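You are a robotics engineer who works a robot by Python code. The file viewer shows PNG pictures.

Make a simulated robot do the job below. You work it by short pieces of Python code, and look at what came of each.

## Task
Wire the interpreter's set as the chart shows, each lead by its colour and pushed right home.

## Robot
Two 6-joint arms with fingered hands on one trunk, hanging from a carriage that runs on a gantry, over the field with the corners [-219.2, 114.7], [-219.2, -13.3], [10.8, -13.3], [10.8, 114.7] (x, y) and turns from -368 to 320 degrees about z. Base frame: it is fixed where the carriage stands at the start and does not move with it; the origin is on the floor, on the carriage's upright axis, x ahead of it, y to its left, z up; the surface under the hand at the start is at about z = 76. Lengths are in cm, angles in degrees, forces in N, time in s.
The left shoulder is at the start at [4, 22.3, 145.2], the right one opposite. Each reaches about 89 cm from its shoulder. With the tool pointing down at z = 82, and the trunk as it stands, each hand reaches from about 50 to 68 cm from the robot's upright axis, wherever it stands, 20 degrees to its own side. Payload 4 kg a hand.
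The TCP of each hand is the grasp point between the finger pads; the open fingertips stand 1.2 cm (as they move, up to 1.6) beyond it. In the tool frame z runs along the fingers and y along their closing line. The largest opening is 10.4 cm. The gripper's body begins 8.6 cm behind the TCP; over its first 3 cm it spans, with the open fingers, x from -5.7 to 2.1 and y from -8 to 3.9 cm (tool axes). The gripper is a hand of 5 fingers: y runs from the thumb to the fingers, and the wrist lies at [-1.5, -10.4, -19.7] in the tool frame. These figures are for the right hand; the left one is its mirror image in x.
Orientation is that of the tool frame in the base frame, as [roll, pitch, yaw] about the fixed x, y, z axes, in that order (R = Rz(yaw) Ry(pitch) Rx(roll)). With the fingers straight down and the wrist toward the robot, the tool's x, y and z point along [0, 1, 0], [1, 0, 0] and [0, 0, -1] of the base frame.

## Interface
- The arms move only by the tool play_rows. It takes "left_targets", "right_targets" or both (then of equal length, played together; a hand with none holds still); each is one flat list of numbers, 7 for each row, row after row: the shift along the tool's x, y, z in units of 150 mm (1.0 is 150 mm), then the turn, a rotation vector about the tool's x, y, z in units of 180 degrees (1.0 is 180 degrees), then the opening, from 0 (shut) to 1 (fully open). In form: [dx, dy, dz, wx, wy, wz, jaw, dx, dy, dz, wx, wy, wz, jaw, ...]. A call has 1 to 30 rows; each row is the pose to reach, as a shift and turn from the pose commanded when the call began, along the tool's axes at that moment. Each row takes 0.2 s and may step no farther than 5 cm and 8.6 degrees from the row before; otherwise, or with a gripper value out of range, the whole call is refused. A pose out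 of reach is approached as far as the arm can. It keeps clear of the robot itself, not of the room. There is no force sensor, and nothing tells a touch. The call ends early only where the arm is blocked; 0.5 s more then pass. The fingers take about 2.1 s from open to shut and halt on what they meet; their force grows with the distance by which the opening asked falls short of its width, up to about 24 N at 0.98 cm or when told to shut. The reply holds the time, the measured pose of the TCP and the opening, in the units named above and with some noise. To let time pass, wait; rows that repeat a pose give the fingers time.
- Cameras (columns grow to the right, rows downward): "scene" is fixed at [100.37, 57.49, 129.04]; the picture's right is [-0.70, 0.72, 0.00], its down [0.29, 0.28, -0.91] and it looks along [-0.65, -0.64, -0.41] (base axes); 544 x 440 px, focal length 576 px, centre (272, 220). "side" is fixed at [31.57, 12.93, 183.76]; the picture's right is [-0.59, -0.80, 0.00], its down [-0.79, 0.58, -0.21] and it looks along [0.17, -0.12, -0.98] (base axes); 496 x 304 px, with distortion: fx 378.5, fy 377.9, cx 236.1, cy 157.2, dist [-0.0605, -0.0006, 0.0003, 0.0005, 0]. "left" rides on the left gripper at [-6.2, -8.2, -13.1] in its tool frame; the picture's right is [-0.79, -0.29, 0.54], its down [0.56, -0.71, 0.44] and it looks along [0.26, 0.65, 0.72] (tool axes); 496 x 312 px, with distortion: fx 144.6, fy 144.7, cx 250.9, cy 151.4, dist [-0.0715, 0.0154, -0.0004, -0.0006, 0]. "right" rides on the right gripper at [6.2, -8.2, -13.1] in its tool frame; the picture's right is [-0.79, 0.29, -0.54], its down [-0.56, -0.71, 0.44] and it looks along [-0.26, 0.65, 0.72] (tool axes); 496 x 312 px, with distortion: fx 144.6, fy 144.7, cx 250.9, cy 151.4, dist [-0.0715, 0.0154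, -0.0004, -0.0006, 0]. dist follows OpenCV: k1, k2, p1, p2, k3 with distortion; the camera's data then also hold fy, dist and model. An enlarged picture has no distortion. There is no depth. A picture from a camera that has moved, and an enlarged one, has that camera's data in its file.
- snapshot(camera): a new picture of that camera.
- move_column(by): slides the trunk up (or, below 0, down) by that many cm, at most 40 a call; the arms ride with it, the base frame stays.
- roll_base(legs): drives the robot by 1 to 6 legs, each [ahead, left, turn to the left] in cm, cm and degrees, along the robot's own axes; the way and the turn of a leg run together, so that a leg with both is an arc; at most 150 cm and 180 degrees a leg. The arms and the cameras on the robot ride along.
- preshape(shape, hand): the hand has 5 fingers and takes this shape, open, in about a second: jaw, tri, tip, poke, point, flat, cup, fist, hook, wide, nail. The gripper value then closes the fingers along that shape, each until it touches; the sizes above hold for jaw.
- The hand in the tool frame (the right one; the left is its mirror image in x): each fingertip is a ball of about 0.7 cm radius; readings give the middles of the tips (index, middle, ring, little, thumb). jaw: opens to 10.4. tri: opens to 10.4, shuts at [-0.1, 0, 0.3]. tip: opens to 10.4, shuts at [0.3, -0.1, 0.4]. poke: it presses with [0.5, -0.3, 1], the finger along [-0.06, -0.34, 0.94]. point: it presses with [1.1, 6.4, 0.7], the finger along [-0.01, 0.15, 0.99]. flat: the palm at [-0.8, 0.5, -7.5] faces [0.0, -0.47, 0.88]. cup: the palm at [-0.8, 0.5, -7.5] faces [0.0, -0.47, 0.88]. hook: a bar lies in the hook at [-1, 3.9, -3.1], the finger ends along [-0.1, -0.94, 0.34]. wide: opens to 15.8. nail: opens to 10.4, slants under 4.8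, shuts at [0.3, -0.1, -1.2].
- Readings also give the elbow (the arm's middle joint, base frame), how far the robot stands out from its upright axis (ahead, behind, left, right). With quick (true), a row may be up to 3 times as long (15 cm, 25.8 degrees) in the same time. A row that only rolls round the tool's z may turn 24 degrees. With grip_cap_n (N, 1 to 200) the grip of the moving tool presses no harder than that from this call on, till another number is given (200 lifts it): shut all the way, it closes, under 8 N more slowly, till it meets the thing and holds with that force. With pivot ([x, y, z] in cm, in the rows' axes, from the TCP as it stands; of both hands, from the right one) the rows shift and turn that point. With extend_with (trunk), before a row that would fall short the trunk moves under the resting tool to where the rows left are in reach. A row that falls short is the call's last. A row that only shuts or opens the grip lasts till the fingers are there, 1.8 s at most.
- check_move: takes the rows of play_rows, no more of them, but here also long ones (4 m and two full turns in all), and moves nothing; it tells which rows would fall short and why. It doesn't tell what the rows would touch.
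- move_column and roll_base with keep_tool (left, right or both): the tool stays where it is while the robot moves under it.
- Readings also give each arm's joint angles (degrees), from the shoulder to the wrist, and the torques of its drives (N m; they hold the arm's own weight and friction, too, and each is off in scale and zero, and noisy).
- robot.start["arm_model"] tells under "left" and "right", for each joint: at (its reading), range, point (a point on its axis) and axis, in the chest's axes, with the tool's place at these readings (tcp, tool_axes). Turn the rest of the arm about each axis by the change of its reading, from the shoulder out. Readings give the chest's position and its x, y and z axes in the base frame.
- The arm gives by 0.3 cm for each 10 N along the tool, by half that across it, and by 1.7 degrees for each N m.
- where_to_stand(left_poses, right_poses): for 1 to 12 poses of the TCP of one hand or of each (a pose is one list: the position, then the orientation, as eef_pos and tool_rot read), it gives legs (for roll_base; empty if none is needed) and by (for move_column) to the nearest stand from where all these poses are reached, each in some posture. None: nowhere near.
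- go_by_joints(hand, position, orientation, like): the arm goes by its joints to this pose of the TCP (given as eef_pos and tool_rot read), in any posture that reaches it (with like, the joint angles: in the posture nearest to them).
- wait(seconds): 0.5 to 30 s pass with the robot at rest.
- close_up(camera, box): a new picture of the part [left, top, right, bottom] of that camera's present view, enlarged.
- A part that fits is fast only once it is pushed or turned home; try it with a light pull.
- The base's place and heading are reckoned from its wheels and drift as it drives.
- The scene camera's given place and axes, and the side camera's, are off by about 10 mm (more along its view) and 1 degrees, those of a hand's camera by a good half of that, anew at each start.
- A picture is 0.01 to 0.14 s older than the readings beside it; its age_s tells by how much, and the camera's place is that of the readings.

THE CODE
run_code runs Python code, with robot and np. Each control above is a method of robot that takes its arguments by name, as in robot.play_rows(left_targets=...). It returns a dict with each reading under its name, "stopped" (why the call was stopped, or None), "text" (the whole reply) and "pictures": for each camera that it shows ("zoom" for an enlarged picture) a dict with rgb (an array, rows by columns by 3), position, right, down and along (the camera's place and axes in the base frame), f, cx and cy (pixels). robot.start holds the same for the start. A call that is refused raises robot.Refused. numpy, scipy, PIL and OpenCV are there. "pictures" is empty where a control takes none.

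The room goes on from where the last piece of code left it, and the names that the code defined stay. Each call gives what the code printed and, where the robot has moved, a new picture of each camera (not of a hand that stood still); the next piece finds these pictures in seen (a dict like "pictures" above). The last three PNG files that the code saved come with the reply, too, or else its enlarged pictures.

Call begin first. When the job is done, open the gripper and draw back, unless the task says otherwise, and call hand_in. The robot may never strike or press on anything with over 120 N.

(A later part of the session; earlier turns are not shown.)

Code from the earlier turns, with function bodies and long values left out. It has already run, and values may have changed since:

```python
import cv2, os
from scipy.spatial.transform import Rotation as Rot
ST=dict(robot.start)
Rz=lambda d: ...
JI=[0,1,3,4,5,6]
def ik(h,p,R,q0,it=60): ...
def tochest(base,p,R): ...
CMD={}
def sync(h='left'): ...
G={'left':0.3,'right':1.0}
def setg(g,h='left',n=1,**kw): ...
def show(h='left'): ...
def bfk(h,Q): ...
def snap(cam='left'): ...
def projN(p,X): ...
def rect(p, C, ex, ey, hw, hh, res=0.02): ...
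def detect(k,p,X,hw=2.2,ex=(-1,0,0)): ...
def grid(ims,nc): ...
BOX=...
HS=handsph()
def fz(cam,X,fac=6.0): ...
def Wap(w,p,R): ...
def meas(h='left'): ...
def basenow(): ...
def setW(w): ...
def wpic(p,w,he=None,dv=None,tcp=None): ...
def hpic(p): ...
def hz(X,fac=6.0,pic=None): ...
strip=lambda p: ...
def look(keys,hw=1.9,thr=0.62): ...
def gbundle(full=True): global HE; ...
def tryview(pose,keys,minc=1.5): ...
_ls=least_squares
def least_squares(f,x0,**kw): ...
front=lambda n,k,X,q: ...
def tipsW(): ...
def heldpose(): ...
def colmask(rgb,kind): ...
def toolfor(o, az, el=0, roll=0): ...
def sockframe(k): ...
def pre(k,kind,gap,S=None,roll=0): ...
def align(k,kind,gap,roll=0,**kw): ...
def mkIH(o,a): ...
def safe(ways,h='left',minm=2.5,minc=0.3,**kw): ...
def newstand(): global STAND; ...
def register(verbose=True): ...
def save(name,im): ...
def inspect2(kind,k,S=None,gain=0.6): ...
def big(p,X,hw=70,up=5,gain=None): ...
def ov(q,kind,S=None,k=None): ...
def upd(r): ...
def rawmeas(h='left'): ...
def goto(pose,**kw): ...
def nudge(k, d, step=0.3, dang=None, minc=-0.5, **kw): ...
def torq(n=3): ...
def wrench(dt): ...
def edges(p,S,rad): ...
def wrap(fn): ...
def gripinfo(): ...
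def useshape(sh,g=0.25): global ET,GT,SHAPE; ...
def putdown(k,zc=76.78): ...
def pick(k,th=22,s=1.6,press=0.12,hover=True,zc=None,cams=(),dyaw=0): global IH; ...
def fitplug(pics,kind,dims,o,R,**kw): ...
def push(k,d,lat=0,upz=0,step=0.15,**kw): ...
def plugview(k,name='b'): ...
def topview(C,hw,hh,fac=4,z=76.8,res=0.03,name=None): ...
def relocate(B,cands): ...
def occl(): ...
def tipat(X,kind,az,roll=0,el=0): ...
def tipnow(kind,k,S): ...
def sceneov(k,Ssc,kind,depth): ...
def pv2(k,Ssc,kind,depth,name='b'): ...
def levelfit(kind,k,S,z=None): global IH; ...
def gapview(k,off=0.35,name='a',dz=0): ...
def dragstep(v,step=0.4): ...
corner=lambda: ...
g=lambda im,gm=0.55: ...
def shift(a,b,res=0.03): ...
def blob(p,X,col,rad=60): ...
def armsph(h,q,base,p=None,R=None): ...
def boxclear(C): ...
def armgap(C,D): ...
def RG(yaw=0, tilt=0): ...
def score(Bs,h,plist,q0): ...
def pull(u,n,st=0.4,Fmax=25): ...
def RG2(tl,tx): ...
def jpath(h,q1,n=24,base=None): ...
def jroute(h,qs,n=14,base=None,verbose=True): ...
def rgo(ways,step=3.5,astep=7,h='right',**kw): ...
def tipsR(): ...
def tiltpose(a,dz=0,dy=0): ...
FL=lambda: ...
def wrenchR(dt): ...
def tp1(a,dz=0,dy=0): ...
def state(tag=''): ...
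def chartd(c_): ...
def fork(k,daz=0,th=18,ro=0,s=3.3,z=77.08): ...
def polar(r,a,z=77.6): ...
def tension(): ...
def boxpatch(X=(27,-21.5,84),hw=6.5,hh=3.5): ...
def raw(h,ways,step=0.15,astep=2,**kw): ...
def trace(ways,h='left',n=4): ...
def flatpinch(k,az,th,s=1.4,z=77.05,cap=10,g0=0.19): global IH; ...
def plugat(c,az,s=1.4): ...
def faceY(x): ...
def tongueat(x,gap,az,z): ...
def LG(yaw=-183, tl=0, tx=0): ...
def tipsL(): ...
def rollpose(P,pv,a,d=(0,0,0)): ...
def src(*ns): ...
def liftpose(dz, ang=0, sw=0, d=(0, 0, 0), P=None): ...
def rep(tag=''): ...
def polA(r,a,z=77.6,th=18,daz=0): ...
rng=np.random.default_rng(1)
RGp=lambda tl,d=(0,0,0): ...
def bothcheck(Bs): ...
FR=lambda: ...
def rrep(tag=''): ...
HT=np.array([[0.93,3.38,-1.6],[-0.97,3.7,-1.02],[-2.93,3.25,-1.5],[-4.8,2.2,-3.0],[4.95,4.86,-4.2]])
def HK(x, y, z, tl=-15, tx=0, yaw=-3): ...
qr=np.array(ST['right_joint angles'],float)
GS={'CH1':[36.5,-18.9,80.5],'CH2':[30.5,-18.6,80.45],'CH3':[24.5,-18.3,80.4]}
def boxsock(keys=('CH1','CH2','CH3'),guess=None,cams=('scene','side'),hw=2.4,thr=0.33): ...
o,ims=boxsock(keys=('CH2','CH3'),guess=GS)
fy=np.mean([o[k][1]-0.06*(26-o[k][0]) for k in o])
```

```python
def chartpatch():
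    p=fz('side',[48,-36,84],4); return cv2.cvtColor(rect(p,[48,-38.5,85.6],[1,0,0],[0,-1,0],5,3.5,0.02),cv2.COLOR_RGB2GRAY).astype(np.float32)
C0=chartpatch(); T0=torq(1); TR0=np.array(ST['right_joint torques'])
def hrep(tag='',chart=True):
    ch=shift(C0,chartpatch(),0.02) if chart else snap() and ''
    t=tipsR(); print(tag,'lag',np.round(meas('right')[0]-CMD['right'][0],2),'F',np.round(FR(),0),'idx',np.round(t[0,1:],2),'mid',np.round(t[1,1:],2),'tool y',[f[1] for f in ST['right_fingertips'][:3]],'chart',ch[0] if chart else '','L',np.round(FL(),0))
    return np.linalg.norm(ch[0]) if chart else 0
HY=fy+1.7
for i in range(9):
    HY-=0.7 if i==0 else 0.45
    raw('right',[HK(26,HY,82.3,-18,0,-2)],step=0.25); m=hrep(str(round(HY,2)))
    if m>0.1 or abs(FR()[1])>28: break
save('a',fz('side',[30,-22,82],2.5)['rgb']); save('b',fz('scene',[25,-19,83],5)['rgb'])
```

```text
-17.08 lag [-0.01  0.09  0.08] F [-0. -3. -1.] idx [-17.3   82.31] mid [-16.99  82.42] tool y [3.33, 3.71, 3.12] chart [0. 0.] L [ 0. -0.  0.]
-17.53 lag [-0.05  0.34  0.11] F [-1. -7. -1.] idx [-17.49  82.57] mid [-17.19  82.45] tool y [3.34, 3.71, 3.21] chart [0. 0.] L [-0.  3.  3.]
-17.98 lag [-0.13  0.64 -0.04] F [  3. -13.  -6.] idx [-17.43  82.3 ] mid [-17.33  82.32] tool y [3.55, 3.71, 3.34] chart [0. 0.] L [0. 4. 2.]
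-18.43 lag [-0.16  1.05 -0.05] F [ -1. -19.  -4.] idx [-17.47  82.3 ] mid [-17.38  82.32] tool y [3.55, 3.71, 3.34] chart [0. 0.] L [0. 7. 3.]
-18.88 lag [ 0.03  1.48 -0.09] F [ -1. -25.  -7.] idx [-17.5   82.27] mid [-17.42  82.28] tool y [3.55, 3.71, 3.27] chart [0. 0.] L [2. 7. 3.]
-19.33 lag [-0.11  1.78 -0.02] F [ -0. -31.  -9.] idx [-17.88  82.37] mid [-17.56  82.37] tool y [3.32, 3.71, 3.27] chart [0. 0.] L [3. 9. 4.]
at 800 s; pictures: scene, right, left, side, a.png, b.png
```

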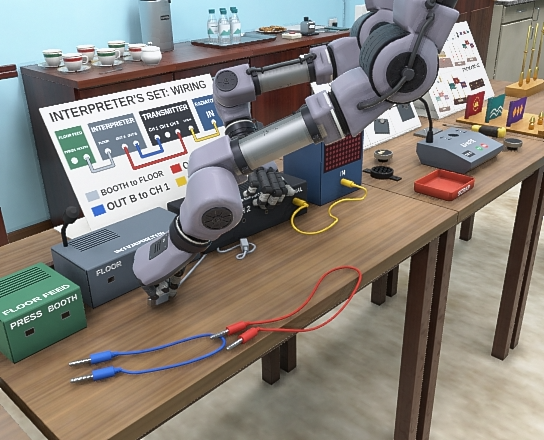

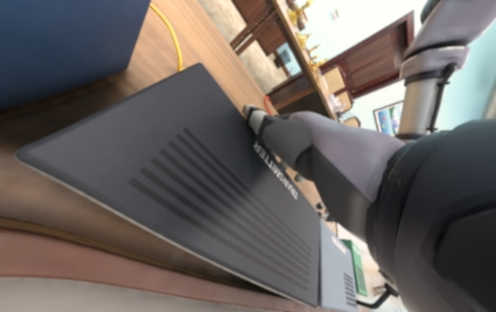

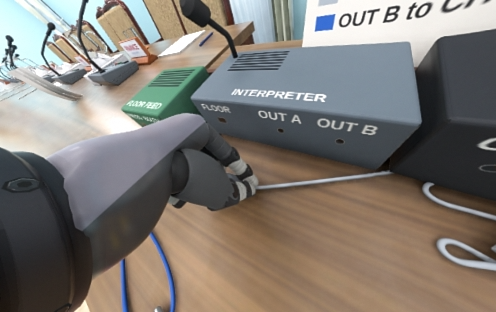

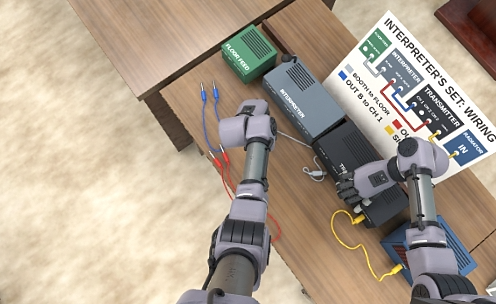

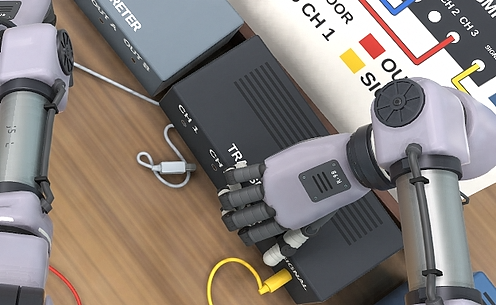

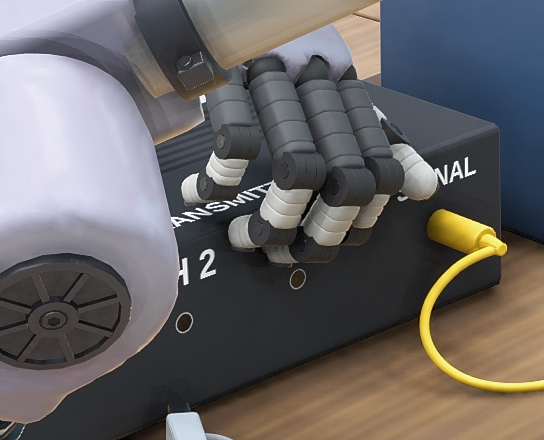

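```python
HZ=82.3
for dy,dz in [(0,0.5),(0,0.4),(-0.4,0.1),(-0.4,0.0),(-0.4,0),(-0.4,0),(-0.4,0)]:
    HY+=dy; HZ+=dz
    raw('right',[HK(26,HY,HZ,-18,0,-1)],step=0.25); m=hrep(str((round(HY,2),round(HZ,2))))
    if m>0.1 or abs(FR()[1])>42: break
save('a',fz('side',[30,-22,82],2.5)['rgb']); save('b',fz('scene',[25,-19,83],5)['rgb'])
```

```text
(np.float64(-19.33), 82.8) lag [-0.3   1.58 -0.4 ] F [  3. -27.  -1.] idx [-18.25  82.43] mid [-17.76  82.46] tool y [3.19, 3.71, 3.11] chart [0. 0.] L [ 3.  5. -0.]
(np.float64(-19.33), 83.2) lag [-0.51  1.02 -0.59] F [  3. -20.   5.] idx [-18.88  82.71] mid [-18.3   82.64] tool y [3.11, 3.71, 2.99] chart [0. 0.] L [ 2.  2. -1.]
(np.float64(-19.73), 83.3) lag [-0.58  1.23 -0.59] F [  3. -20.   8.] idx [-18.97  82.81] mid [-18.48  82.73] tool y [3.21, 3.71, 3.16] chart [0. 0.] L [ 3.  4. -0.]
(np.float64(-20.13), 83.3) lag [-0.5  1.6 -0.5] F [  2. -27.   5.] idx [-18.83  82.73] mid [-18.52  82.83] tool y [3.39, 3.71, 3.4] chart [0. 0.] L [ 4.  4. -1.]
(np.float64(-20.53), 83.3) lag [-0.49  1.98 -0.49] F [  3. -31.   6.] idx [-18.85  82.75] mid [-18.54  82.85] tool y [3.39, 3.71, 3.4] chart [0. 0.] L [ 3.  5. -1.]
(np.float64(-20.93), 83.3) lag [-0.48  2.37 -0.51] F [  1. -36.   5.] idx [-18.87  82.73] mid [-18.55  82.84] tool y [3.39, 3.71, 3.4] chart [0. 0.] L [2. 8. 2.]
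(np.float64(-21.33), 83.3) lag [-0.47  2.76 -0.53] F [  2. -42.   4.] idx [-18.75  82.79] mid [-18.56  82.83] tool y [3.53, 3.71, 3.4] chart [0. 0.] L [ 3. 10.  2.]
at 806 s; pictures: scene, right, side, a.png, b.png
```

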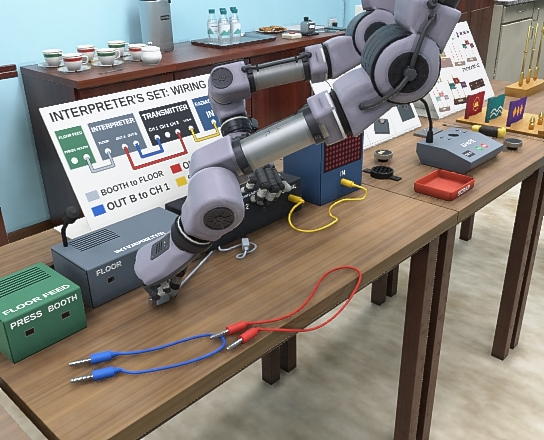

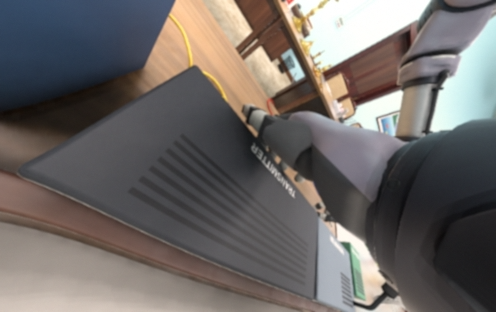

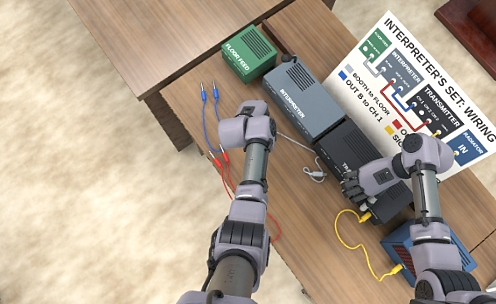

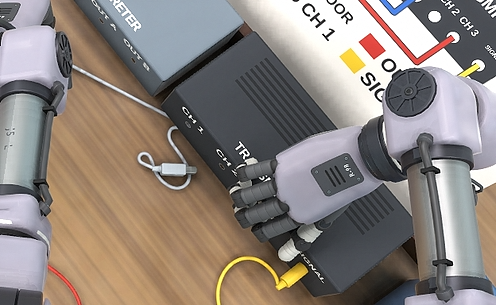

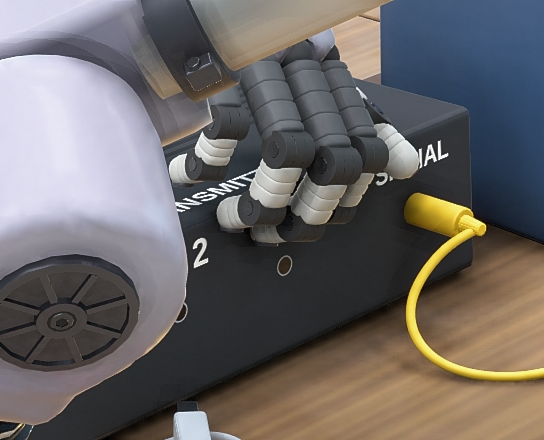

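```python
raw('right',[HK(26,-18.0,82.6,-18,0,0)],step=0.6)
raw('right',[HK(26,-18.0,81.9,-17,0,0)],step=0.4); snap(); TR0=np.array(ST['right_joint torques']); hrep('free')
print('left td',np.linalg.norm(np.diff(tipsW(),axis=0)),np.round(meas()[0]-CMD['left'][0],2))
ims=[]; ims2=[]
def pics(): ims.append(hz([38,-19,78.5],2.5)['rgb']); ims2.append(fz('scene',[25,-19,81],6)['rgb'])
raw('right',[HK(26,-21.4,82.3,-17,0,0)],step=0.6); hrep('press'); pics()
for z in (82.9,83.5,84.1):
    raw('right',[HK(26,-21.5,z,-17,0,0)],step=0.3); m=hrep(str(z)); pics()
    if m>0.1: break
save('a',grid(ims,2)); save('b',grid(ims2,2))
```

```text
free lag [-0.19  0.12  0.06] F [0. 0. 0.] idx [-18.24  81.94] mid [-17.87  81.99] tool y [3.34, 3.71, 2.81] chart [0. 0.] L [ 3. -2. -3.]
left td 0.8645808232895291 [-0.15  0.02  0.25]
press lag [-0.18  2.36 -0.28] F [ -2. -34.  -1.] idx [-18.97  82.07] mid [-18.87  82.1 ] tool y [3.78, 3.89, 3.88] chart [0. 0.] L [ 3. 10.  4.]
82.9 lag [-0.12  2.77 -0.7 ] F [ -5. -40.   8.] idx [-18.98  82.22] mid [-18.81  82.23] tool y [3.46, 3.63, 3.49] chart [0. 0.] L [ 6. 10. -0.]
83.5 lag [-0.11  2.62 -0.51] F [ -4. -42.   4.] idx [-19.23  83.08] mid [-19.06  83.14] tool y [3.38, 3.53, 3.36] chart [0. 0.] L [5. 8. 0.]
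84.1 lag [-0.24  2.57 -0.43] F [ -7. -38.   6.] idx [-19.18  83.86] mid [-19.03  83.79] tool y [3.48, 3.61, 3.22] chart [0. 0.] L [4. 8. 2.]
at 813 s; pictures: scene, right, side, a.png, b.png
```

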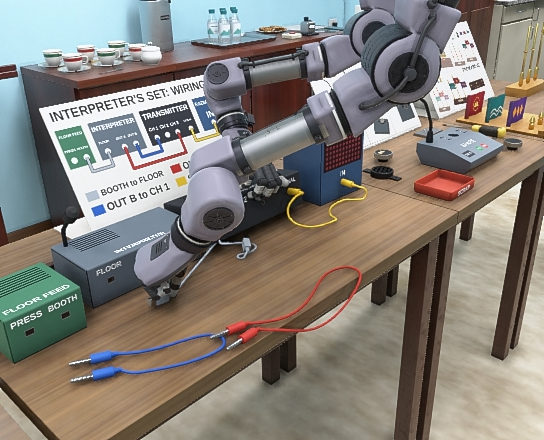

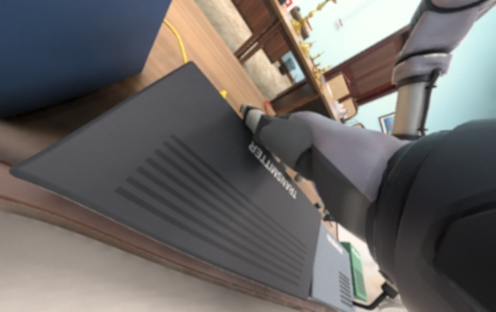

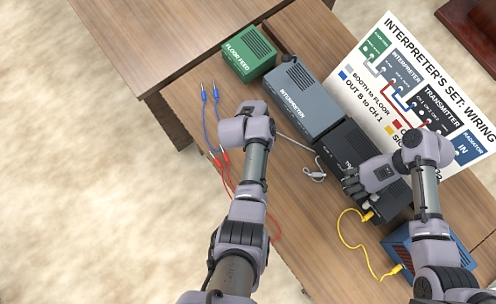

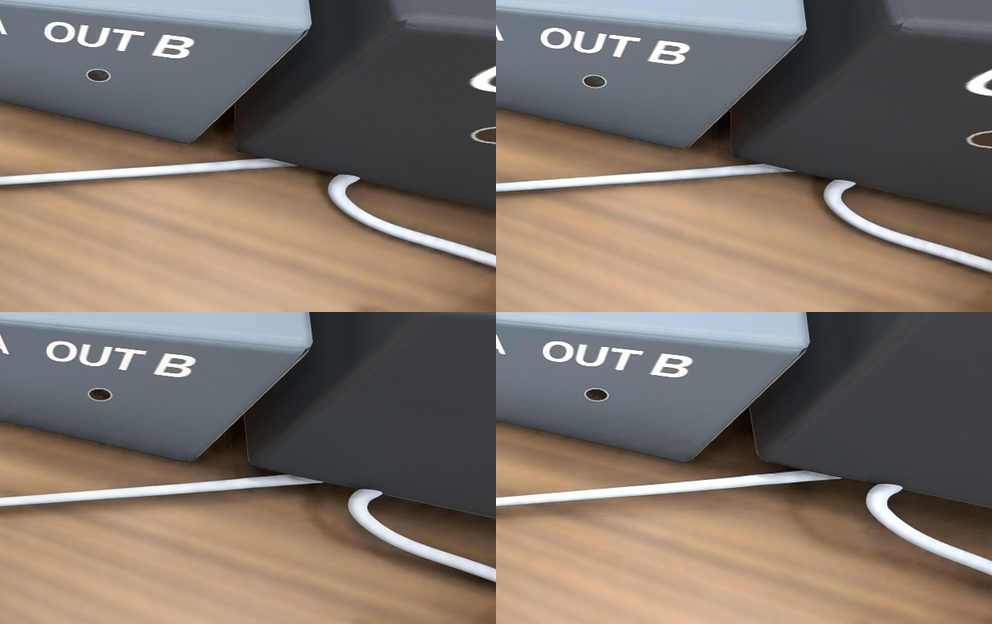

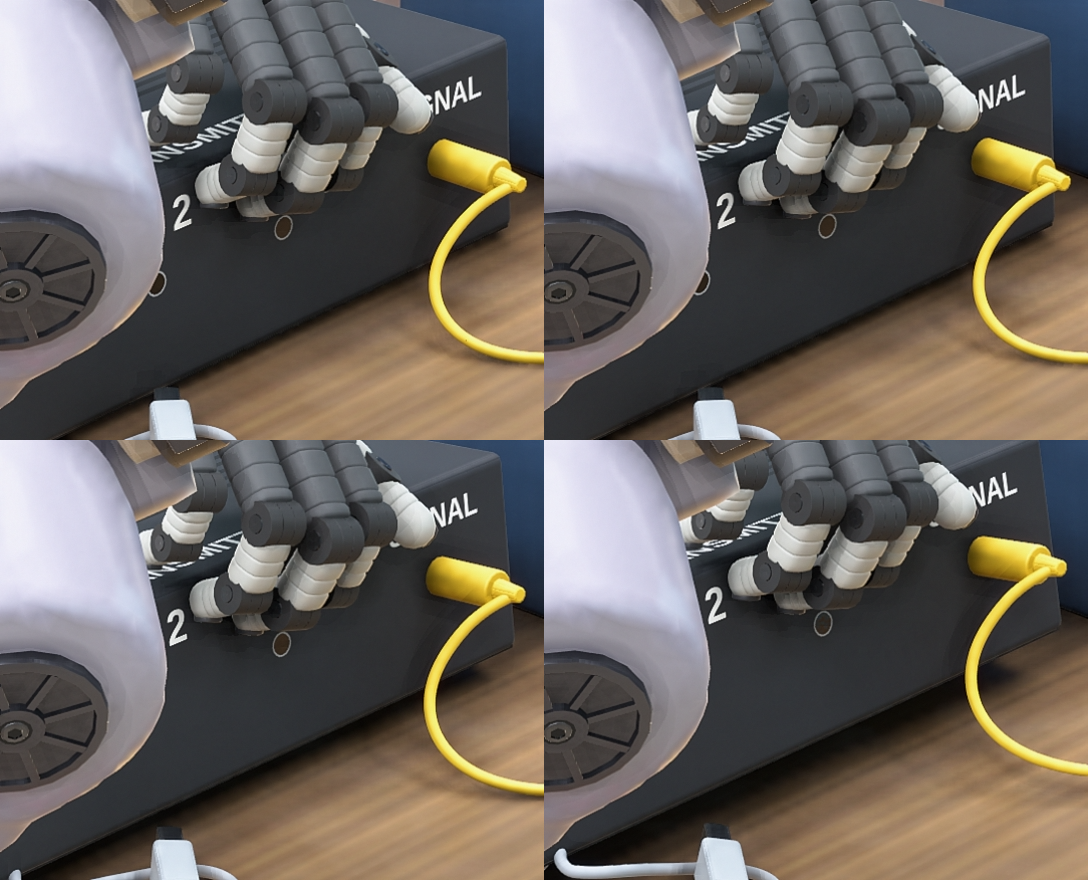

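```python
snap(); print(ST['left_fingertips'],np.round(tipsW(),2)); show(); X=tipsW().mean(0)
save('a',np.hstack([cv2.resize(hz(X,5)['rgb'],(700,440)),fz('scene',X,6)['rgb']])); hrep()
```

```text
[[-0.49, 0.09, 0.34], [1.06, -0.2, -5.83], [2.71, -0.54, -6.49], [4.28, -0.66, -7.1], [0.26, -0.41, 0.17]] [[ 53.34 -12.73  77.25]
 [ 53.52 -11.83  77.22]]
left pos [ 53.68 -12.26  77.44] rpy [-175.9, 17.6, 46.6] dcmd [-0.2   0.62  0.11] gap 0.0 q [14.1, -4.9, 0.0, 52.3, 19.9, -34.3, -9.8] chest [  5.87   9.59 -41.84 146.67]
 lag [-0.24  2.57 -0.43] F [ -7. -38.   6.] idx [-19.18  83.86] mid [-19.03  83.79] tool y [3.48, 3.61, 3.22] chart [0. 0.] L [4. 8. 2.]
at 813 s; pictures: a.png
```

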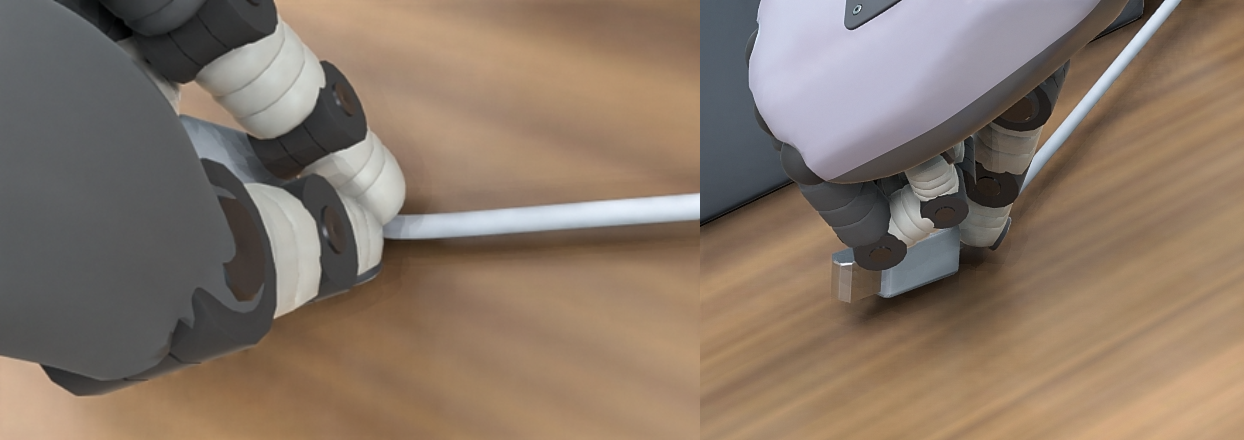

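```python
ims=[]
for z in (84.7,85.3):
    raw('right',[HK(26,-21.7,z,-17,0,0)],step=0.3); m=hrep(str(z))
HZ=85.3; HY=-21.7
ims.append(hz([38,-19,78.5],2.5)['rgb'])
T0b=T0.copy(); T0=torq(1); u=np.array([np.cos(np.radians(27)),np.sin(np.radians(27)),0]); P00=meas()[0].copy()
def lrep():
    snap(); p1,_=meas(); td=np.linalg.norm(np.diff(tipsW(),axis=0)); F=FL()
    print('went',round((p1-P00)@u,2),'lag',round((p1-CMD['left'][0])@u,2),'F',np.round(F,0),'td',round(td,2),'R mid',np.round(tipsR()[1],2)); return F,td
for i in range(5):
    p,R=CMD['left']; raw('left',[(p+u*0.4,R)],step=0.2); F,td=lrep(); ims.append(hz([38,-19,78.5],2.5)['rgb'])
    if np.linalg.norm(F[:2])>24: break
save('a',grid(ims,3)); X=tipsW().mean(0); save('b',np.hstack([cv2.resize(hz(X,5)['rgb'],(700,440)),fz('scene',X,6)['rgb']]))
```

```text
84.7 lag [-0.01  2.59 -0.42] F [ -4. -40.   4.] idx [-19.37  84.48] mid [-19.1   84.43] tool y [3.48, 3.73, 3.15] chart [0. 0.] L [ 5.  7. -2.]
85.3 lag [-0.02  2.34 -0.47] F [ -4. -36.   3.] idx [-19.62  85.03] mid [-19.35  84.99] tool y [3.48, 3.73, 3.01] chart [0. 0.] L [3. 8. 2.]
went 0.05 lag -0.25 F [4. 5. 4.] td 0.94 R mid [ 25.92 -19.38  85.  ]
went 0.24 lag -0.45 F [9. 7. 0.] td 0.87 R mid [ 25.89 -19.32  85.11]
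went 0.41 lag -0.69 F [13.  8. -2.] td 0.81 R mid [ 25.85 -19.46  85.1 ]
went 0.63 lag -0.87 F [16. 11. -2.] td 0.87 R mid [ 25.86 -19.47  85.1 ]
went 0.86 lag -1.03 F [19. 14. -4.] td 0.76 R mid [ 25.86 -19.47  85.11]
at 820 s; pictures: scene, right, left, side, a.png, b.png
```

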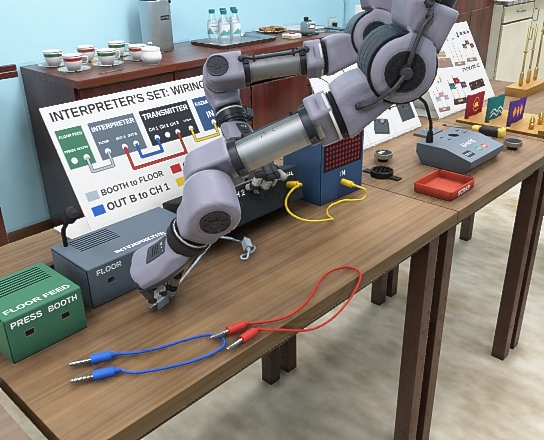

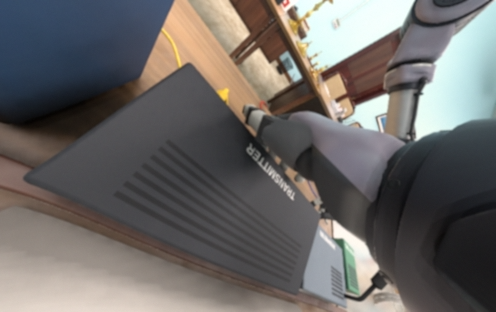

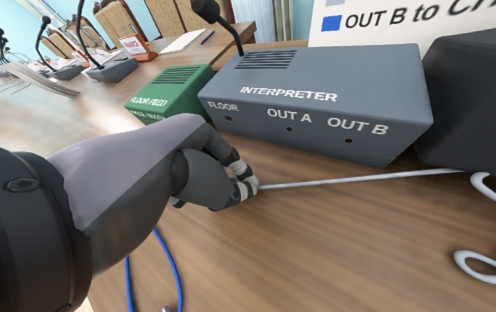

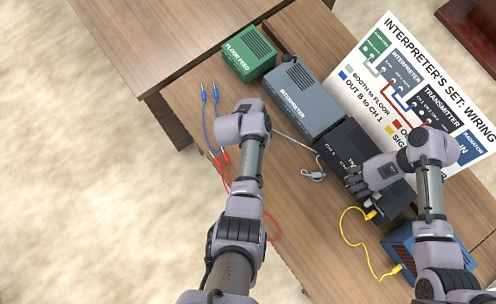

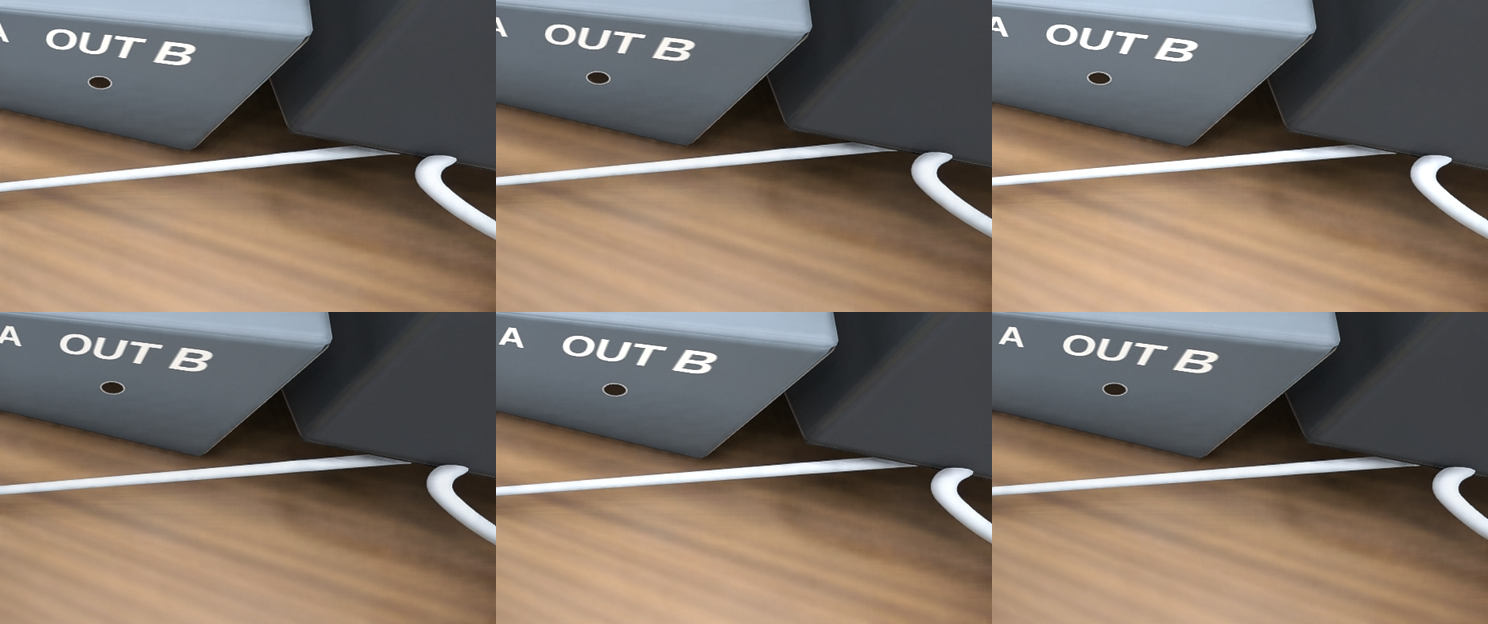

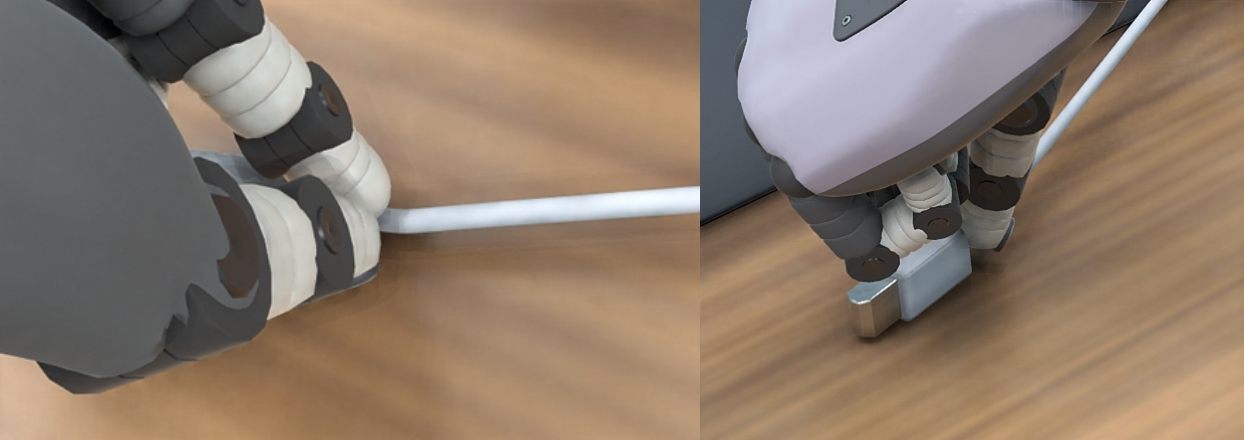

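```python
A1=np.array([36.0,-21.0,77.0])
def swing(da,dr=0,dz=0):
    global u,P00
    p,R=CMD['left']; D=Rz(da); u=D@u; P00=A1+D@(P00-A1)
    raw('left',[(A1+D@(p-A1)+u*dr+[0,0,dz],D@R)],step=0.5,astep=2)
p,R=CMD['left']; print(np.degrees(np.arctan2(*(meas()[0]-A1)[[1,0]])))
trace([(A1+Rz(a)@(p-A1),Rz(a)@R) for a in (5,10,15,20,25)])
ims=[]
for da,dr in [(5,0),(5,0),(5,0),(0,0.4),(0,0.4)]:
    swing(da,dr); F,td=lrep(); ims.append(hz([38,-19,78.5],2.5)['rgb'])
    if np.linalg.norm(F[:2])>34 or np.linalg.norm(F[:2])<8: break
show(); save('a',grid(ims,3))
```

```text
25.551197718160104
err 0.0 min [ -4.  -7.  54. -10. -33.  -4.] max [ 12.  -3.  68.  18. -27.  33.] step 10 (2.5, 'hand', 'table')
went 1.11 lag -0.79 F [ 9. 19.  4.] td 0.83 R mid [ 25.87 -19.41  85.23]
went 1.15 lag -0.74 F [ 4. 22. 10.] td 0.83 R mid [ 25.87 -19.42  85.26]
went 1.29 lag -0.61 F [ 4. 21.  6.] td 0.83 R mid [ 25.86 -19.44  85.28]
went 1.25 lag -1.05 F [ 8. 27.  9.] td 0.83 R mid [ 25.86 -19.46  85.3 ]
went 1.51 lag -1.19 F [11. 33. 10.] td 0.72 R mid [ 25.8  -19.45  85.28]
left pos [52.31 -7.39 77.62] rpy [-176.1, 18.7, 61.7] dcmd [-0.95 -0.72  0.29] gap 0.0 q [2.0, -4.8, 0.0, 65.3, 7.2, -30.8, 12.8] chest [  5.73   9.33 -41.85 146.8 ]
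at 825 s; pictures: scene, left, side, a.png
```

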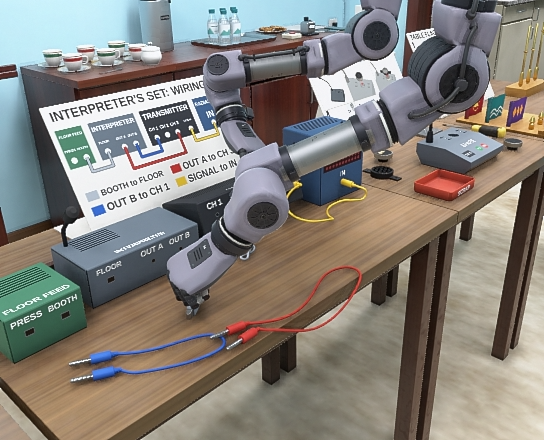

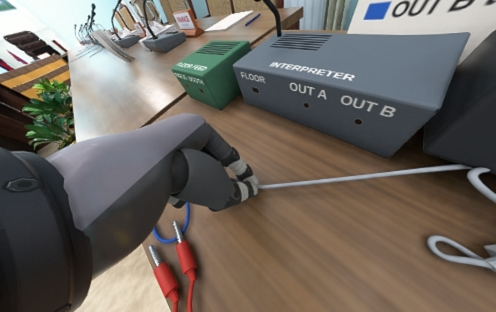

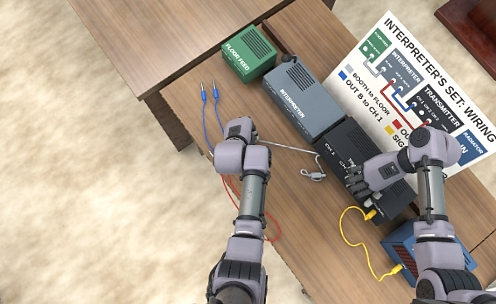

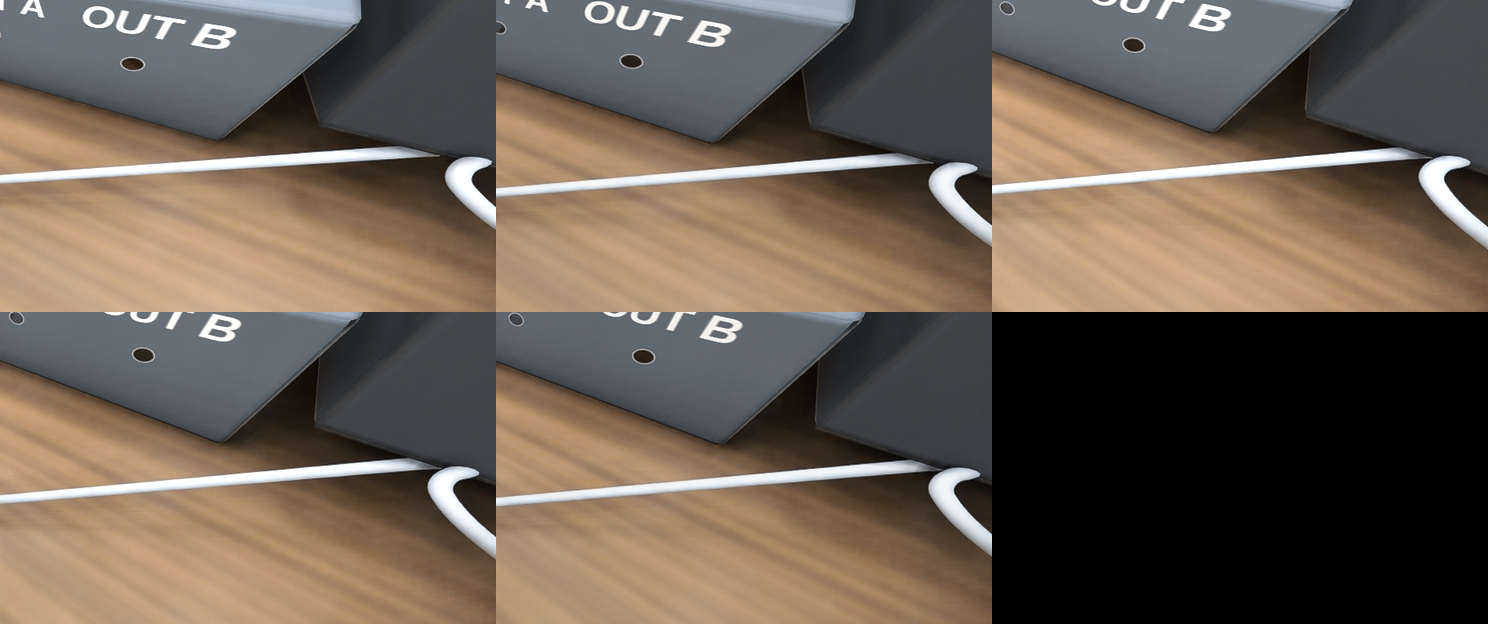

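```python
swing(0,-1.0); swing(-5,-1.0); swing(-3,-0.6); lrep()
setg(0.2,n=2,grip_cap_n=200); p,R=CMD['left']; raw('left',[(p+[0,0,3.5],R)],step=1.0); hrep()
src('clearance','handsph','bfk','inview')
print(HS)
```

```text
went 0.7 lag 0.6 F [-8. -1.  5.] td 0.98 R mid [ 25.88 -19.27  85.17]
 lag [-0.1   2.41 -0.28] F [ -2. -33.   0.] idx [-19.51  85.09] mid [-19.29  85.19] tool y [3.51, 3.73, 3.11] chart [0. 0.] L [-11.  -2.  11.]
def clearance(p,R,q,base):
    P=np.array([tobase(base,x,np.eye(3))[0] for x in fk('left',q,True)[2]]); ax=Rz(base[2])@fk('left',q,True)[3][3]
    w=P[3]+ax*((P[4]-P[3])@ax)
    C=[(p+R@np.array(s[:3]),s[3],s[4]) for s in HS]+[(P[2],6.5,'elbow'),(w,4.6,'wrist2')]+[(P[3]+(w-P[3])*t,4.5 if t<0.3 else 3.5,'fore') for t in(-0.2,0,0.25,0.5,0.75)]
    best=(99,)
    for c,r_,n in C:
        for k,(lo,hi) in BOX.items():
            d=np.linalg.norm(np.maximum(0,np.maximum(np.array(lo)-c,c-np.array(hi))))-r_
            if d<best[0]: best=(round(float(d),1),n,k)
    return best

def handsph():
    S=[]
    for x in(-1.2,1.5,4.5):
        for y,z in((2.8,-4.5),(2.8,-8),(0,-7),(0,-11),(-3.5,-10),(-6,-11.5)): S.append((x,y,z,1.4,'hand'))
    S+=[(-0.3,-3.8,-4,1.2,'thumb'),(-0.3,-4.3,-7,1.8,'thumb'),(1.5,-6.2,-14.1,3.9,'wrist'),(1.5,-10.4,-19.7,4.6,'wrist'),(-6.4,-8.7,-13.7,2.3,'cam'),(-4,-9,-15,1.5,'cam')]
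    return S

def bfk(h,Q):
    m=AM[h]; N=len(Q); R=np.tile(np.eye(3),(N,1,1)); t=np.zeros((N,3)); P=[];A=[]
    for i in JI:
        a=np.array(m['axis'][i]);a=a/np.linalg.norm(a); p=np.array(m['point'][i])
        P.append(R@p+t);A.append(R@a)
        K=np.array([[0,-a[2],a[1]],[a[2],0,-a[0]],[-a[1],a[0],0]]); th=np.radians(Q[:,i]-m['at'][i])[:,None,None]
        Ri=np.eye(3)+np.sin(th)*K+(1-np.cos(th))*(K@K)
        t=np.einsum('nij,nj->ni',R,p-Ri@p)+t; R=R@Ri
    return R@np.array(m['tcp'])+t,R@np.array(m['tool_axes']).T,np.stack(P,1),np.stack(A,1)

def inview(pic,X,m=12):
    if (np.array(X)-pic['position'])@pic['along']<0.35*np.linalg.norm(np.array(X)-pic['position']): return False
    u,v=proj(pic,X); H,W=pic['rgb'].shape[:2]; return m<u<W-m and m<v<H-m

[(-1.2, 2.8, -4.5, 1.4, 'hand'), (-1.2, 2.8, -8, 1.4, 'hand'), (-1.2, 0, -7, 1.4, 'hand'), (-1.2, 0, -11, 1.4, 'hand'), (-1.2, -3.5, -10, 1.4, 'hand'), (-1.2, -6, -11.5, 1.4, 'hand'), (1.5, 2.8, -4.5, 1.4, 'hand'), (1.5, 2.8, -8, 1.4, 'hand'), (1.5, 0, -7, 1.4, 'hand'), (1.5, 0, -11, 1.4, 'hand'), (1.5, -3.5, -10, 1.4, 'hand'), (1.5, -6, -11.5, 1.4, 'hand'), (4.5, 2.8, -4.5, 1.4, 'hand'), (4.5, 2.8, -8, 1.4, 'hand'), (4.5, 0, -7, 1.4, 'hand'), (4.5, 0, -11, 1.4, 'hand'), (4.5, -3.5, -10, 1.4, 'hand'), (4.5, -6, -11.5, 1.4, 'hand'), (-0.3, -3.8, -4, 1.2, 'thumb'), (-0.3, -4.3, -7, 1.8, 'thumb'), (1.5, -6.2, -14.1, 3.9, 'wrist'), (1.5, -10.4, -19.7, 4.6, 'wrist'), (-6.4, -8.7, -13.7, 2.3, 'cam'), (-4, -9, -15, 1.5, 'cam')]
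at 831 s; pictures: scene, left, side, 2439_zoom.png
```

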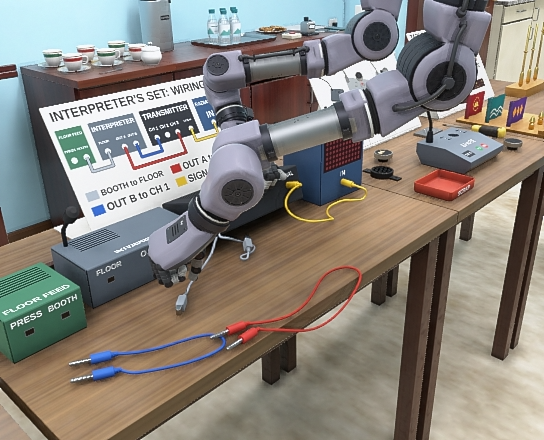

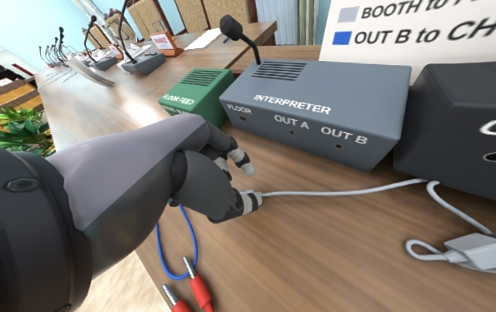

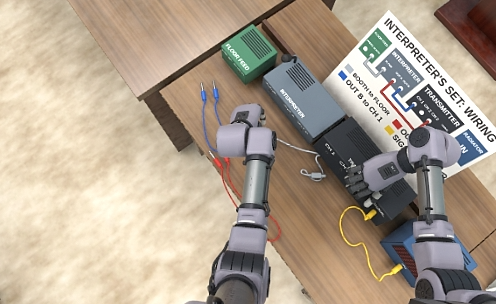

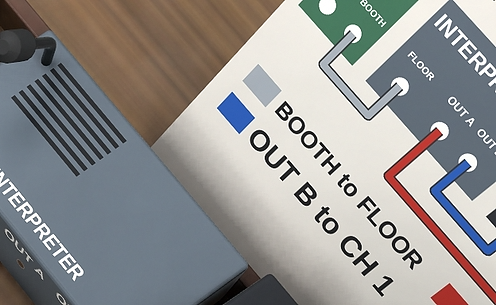

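```python
BOX['trans']=([12,-33,70],[40.8,-18.0,87.5]); BOX['rhand']=([16,-30,80],[31,-13,97]); BOX['table']=([-120,-60,60],[82,6.5,76.2])
def vecclear(Q,B,h='left',extra=None,skip=()):
    p,R,P,A=bfk(h,Q); BR=Rz(B[2]); o=np.array([B[0],B[1],B[3]]); p=p@BR.T+o; R=BR@R; P=P@BR.T+o; ax=A[:,3]@BR.T
    w=P[:,3]+ax*((P[:,4]-P[:,3])*ax).sum(1)[:,None]
    C=[(p+R@np.array(s[:3]),s[3]) for s in HS]+[(P[:,2],6.5),(w,4.6)]+[(P[:,3]+(w-P[:,3])*t,4.5 if t<0.3 else 3.5) for t in(-0.2,0,0.25,0.5,0.75)]+[(p+R@np.array(e[:3]),e[3]) for e in (extra or [])]
    d=np.full(len(Q),99.)
    for c_,r_ in C:
        for k,(lo,hi) in BOX.items():
            if k in skip: continue
            d=np.minimum(d,np.linalg.norm(np.maximum(0,np.maximum(np.array(lo)-c_,c_-np.array(hi))),axis=1)-r_)
    return d,p,R
B=np.array(basenow(),float); N=400000
Q=rng.uniform([-30,-7,0,15,-100,-105,-120],[45,50,0,120,100,60,150],(N,7))
p,R,P,A=bfk('left',Q); BR=Rz(B[2]); p=p@BR.T+B[[0,1,3]]; R=BR@R
cp=p+R@np.array([-6.2,-8.2,-13.1]); T=np.array([36,-21,78.6]); d=T-cp; dist=np.linalg.norm(d,axis=1)
dt=np.einsum('nji,nj->ni',R,d); uu=250.9+144.6*(dt@[-0.79,-0.29,0.54])/(dt@[0.26,0.65,0.72]); vv=151.4+144.7*(dt@[0.56,-0.71,0.44])/(dt@[0.26,0.65,0.72])
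ang=np.degrees(np.arcsin((-d@np.array([0,np.sin(np.radians(14)),-np.cos(np.radians(14))]))/dist))
k=(dt@[0.26,0.65,0.72]>0)&(uu>290)&(uu<500)&(vv>10)&(vv<300)&(ang>0)&(cp[:,1]>-12)
print(k.sum())
dcl,_,_=vecclear(Q[k],B,extra=[(0,0,0.3,1.2)]); kk=np.where(k)[0][dcl>2.0]; print(len(kk))
for i in kk[np.argsort(-ang[kk])[:14]]: print(np.round(Q[i][JI]),'cam',np.round(cp[i]),'tcp',np.round(p[i]),'graze',round(ang[i]),'dist',round(dist[i]),round(uu[i]),round(vv[i]))
```

```text
1682
951
[ -9.  11.  44.  87. -85. 119.] cam [37. 23. 74.] tcp [26. 10. 75.] graze 20 dist 44 331 297
[ -2.  12.  18. 100. -64.  72.] cam [39. 26. 74.] tcp [30. 13. 70.] graze 20 dist 47 322 278
[  2.  13.  26.  97. -98. 108.] cam [39. 20. 75.] tcp [29.  8. 80.] graze 20 dist 41 352 239
[-26.   7.  56.  97. -68. 108.] cam [26. 27. 74.] tcp [19. 12. 75.] graze 19 dist 49 338 291
[-18.   8.  46.  92. -80.  87.] cam [31. 23. 75.] tcp [19. 11. 77.] graze 18 dist 44 441 280
[ -7.  18.  22.  96. -97. 102.] cam [35. 34. 75.] tcp [25. 21. 78.] graze 18 dist 55 344 276
[ -7.  15.  29.  99. -92.  84.] cam [38. 26. 75.] tcp [27. 14. 79.] graze 18 dist 47 376 227
[-21.  11.  44.  94. -69.  73.] cam [31. 29. 76.] tcp [20. 17. 73.] graze 17 dist 50 430 286
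[  8.  15.  22.  74. -79.  98.] cam [49. 23. 75.] tcp [36. 13. 72.] graze 17 dist 46 318 298
[  1.  18.  30.  85. -84. 102.] cam [47. 26. 76.] tcp [35. 15. 75.] graze 17 dist 49 317 266
[-22.  18.  52.  98. -74. 111.] cam [36. 34. 76.] tcp [27. 20. 75.] graze 17 dist 55 309 273
[  5.  13.  26.  74. -93.  84.] cam [45. 18. 77.] tcp [30. 11. 77.] graze 17 dist 41 435 278
[-14.  10.  30.  99. -69.  48.] cam [31. 27. 76.] tcp [19. 16. 73.] graze 17 dist 48 456 235
[-16.  19.  51.  95. -86. 108.] cam [40. 29. 76.] tcp [29. 16. 78.] graze 16 dist 50 347 261
at 831 s; pictures: none, as the robot has not moved
```

```python
for z in (85.9,86.5):
    HZ=z; HY-=0.15; raw('right',[HK(26,HY,z,-17,0,0)],step=0.3); m=hrep(str(z))
ang=np.degrees(np.arcsin((-d@np.array([0,np.sin(np.radians(20)),-np.cos(np.radians(20))]))/dist))
T=np.array([36,-21,79.6]); q0=np.array(ST['left_joint angles'],float)
k=(dt@[0.26,0.65,0.72]>0)&(uu>300)&(uu<470)&(vv>30)&(vv<280)&(ang>5)&(cp[:,1]>-12)
dcl,_,_=vecclear(Q[k],B,extra=[(0,0,0.3,1.2)]); kk=np.where(k)[0][dcl>3.0]
sc=ang[kk]/dist[kk]-0.001*np.abs(Q[kk]-q0).max(1)
for i in kk[np.argsort(-sc)[:8]]: print(i,np.round(Q[i][JI]),'cam',np.round(cp[i]),'tcp',np.round(p[i]),'graze',round(ang[i]),'dist',round(dist[i]),round(uu[i]),round(vv[i]))
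print(q0)
save('a',fz('scene',[30,-19,81],4)['rgb'])
```

```text
85.9 lag [-0.07  2.17 -0.27] F [ -3. -31.   4.] idx [-19.89  85.66] mid [-19.68  85.79] tool y [3.52, 3.73, 3.11] chart [0. 0.] L [-14.   1.  16.]
86.5 lag [-0.08  2.12 -0.35] F [  0. -32.   0.] idx [-20.09  86.2 ] mid [-19.88  86.32] tool y [3.52, 3.73, 2.96] chart [0. 0.] L [-13.  -1.  12.]
179956 [  2.  13.  26.  97. -98. 108.] cam [39. 20. 75.] tcp [29.  8. 80.] graze 25 dist 41 352 239
384858 [-15.  -4.  47. -21.  55. -26.] cam [32. 10. 79.] tcp [45.  0. 81.] graze 18 dist 32 315 70
60981 [  5.  13.  26.  74. -93.  84.] cam [45. 18. 77.] tcp [30. 11. 77.] graze 22 dist 41 435 278
7193 [-13.   6.  68.  90. -84. 150.] cam [37. 12. 79.] tcp [28. -2. 82.] graze 20 dist 33 326 251
70999 [ -2.  12.  18. 100. -64.  72.] cam [39. 26. 74.] tcp [30. 13. 70.] graze 26 dist 47 322 278
390687 [ -7.  15.  29.  99. -92.  84.] cam [38. 26. 75.] tcp [27. 14. 79.] graze 24 dist 47 376 227
385311 [-14.  13.  54.  89. -95. 106.] cam [38. 22. 77.] tcp [25. 12. 81.] graze 22 dist 43 430 275
162709 [   2.   15.   17.   94. -103.   72.] cam [39. 23. 77.] tcp [27. 13. 83.] graze 22 dist 44 426 192
[  4.9  -6.1   0.   69.5   9.5 -39.8   4. ]
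at 833 s; pictures: scene, right, side, a.png
```

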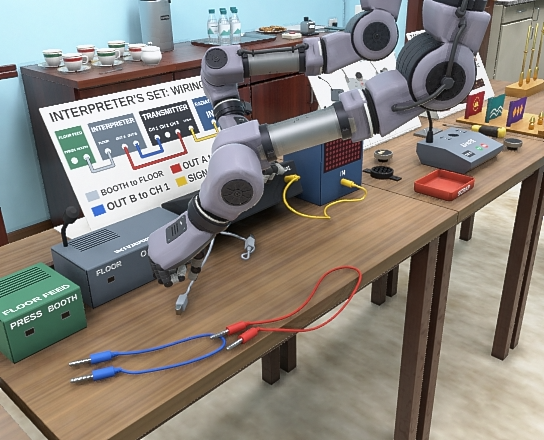

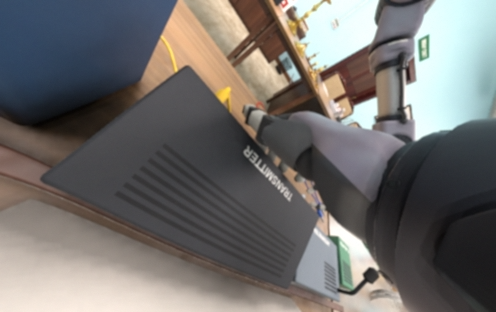

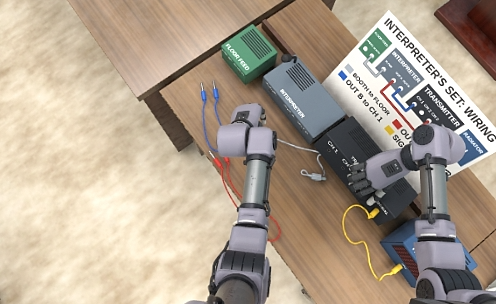

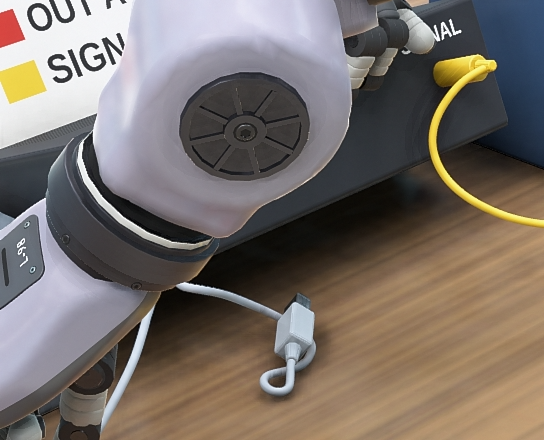

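```python
Q=np.array([-2,8,0,45,80,-88,100.])+rng.uniform(-1,1,(200000,7))*[18,12,0,25,22,18,40]
p,R,P,A=bfk('left',Q); p=p@BR.T+B[[0,1,3]]; R=BR@R
cp=p+R@np.array([-6.2,-8.2,-13.1]); d=T-cp; dist=np.linalg.norm(d,axis=1)
dt=np.einsum('nji,nj->ni',R,d); uu=250.9+144.6*(dt@[-0.79,-0.29,0.54])/(dt@[0.26,0.65,0.72]); vv=151.4+144.7*(dt@[0.56,-0.71,0.44])/(dt@[0.26,0.65,0.72])
ang=np.degrees(np.arcsin((-d@np.array([0,np.sin(np.radians(20)),-np.cos(np.radians(20))]))/dist))
k=(uu>310)&(uu<450)&(vv>40)&(vv<260)&(ang>10)&(cp[:,2]>77.5)
dcl,_,_=vecclear(Q[k],B,extra=[(0,0,0.3,1.2)]); kk=np.where(k)[0][dcl>2.6]
sc=ang[kk]/dist[kk]
for i in kk[np.argsort(-sc)[:4]]: print(i,np.round(Q[i][JI]),'cam',np.round(cp[i]),'tcp',np.round(p[i]),'graze',round(ang[i]),'dist',round(dist[i]),round(uu[i]),round(vv[i]))
qv=Q[kk[np.argmax(sc)]]; qm=(q0+qv)/2; qm[3]=max(q0[3],qv[3])+12
q0u=q0.copy(); q0u[3]+=12; qvu=qv.copy(); qvu[3]+=12
W,cl,ag=jroute('left',[q0u,qvu,qv],n=12)
```

```text
65940 [-12.   5.  62.  97. -81. 128.] cam [38. 10. 78.] tcp [29. -3. 83.] graze 23 dist 32 336 215
143283 [-13.   4.  65.  90. -82. 133.] cam [36. 11. 78.] tcp [26. -2. 82.] graze 23 dist 32 351 250
22960 [-15.   4.  60.  98. -88. 117.] cam [33. 11. 78.] tcp [23. -1. 84.] graze 23 dist 33 408 243
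151445 [  1.   9.  41.  95. -99. 113.] cam [42. 11. 78.] tcp [31.  1. 84.] graze 23 dist 33 375 213
route (2.1, 'cam', 'table') (15.2, 'hand', 'hand') [[54.0, -11.0, 82.0], [55.0, -12.0, 85.0], [57.0, -13.0, 87.0], [55.0, -14.0, 88.0], [44.0, -12.0, 85.0], [36.0, -10.0, 86.0], [32.0, -7.0, 88.0], [31.0, -6.0, 86.0], [30.0, -4.0, 84.0]] [29. -3. 83.]
at 833 s; pictures: none, as the robot has not moved
```

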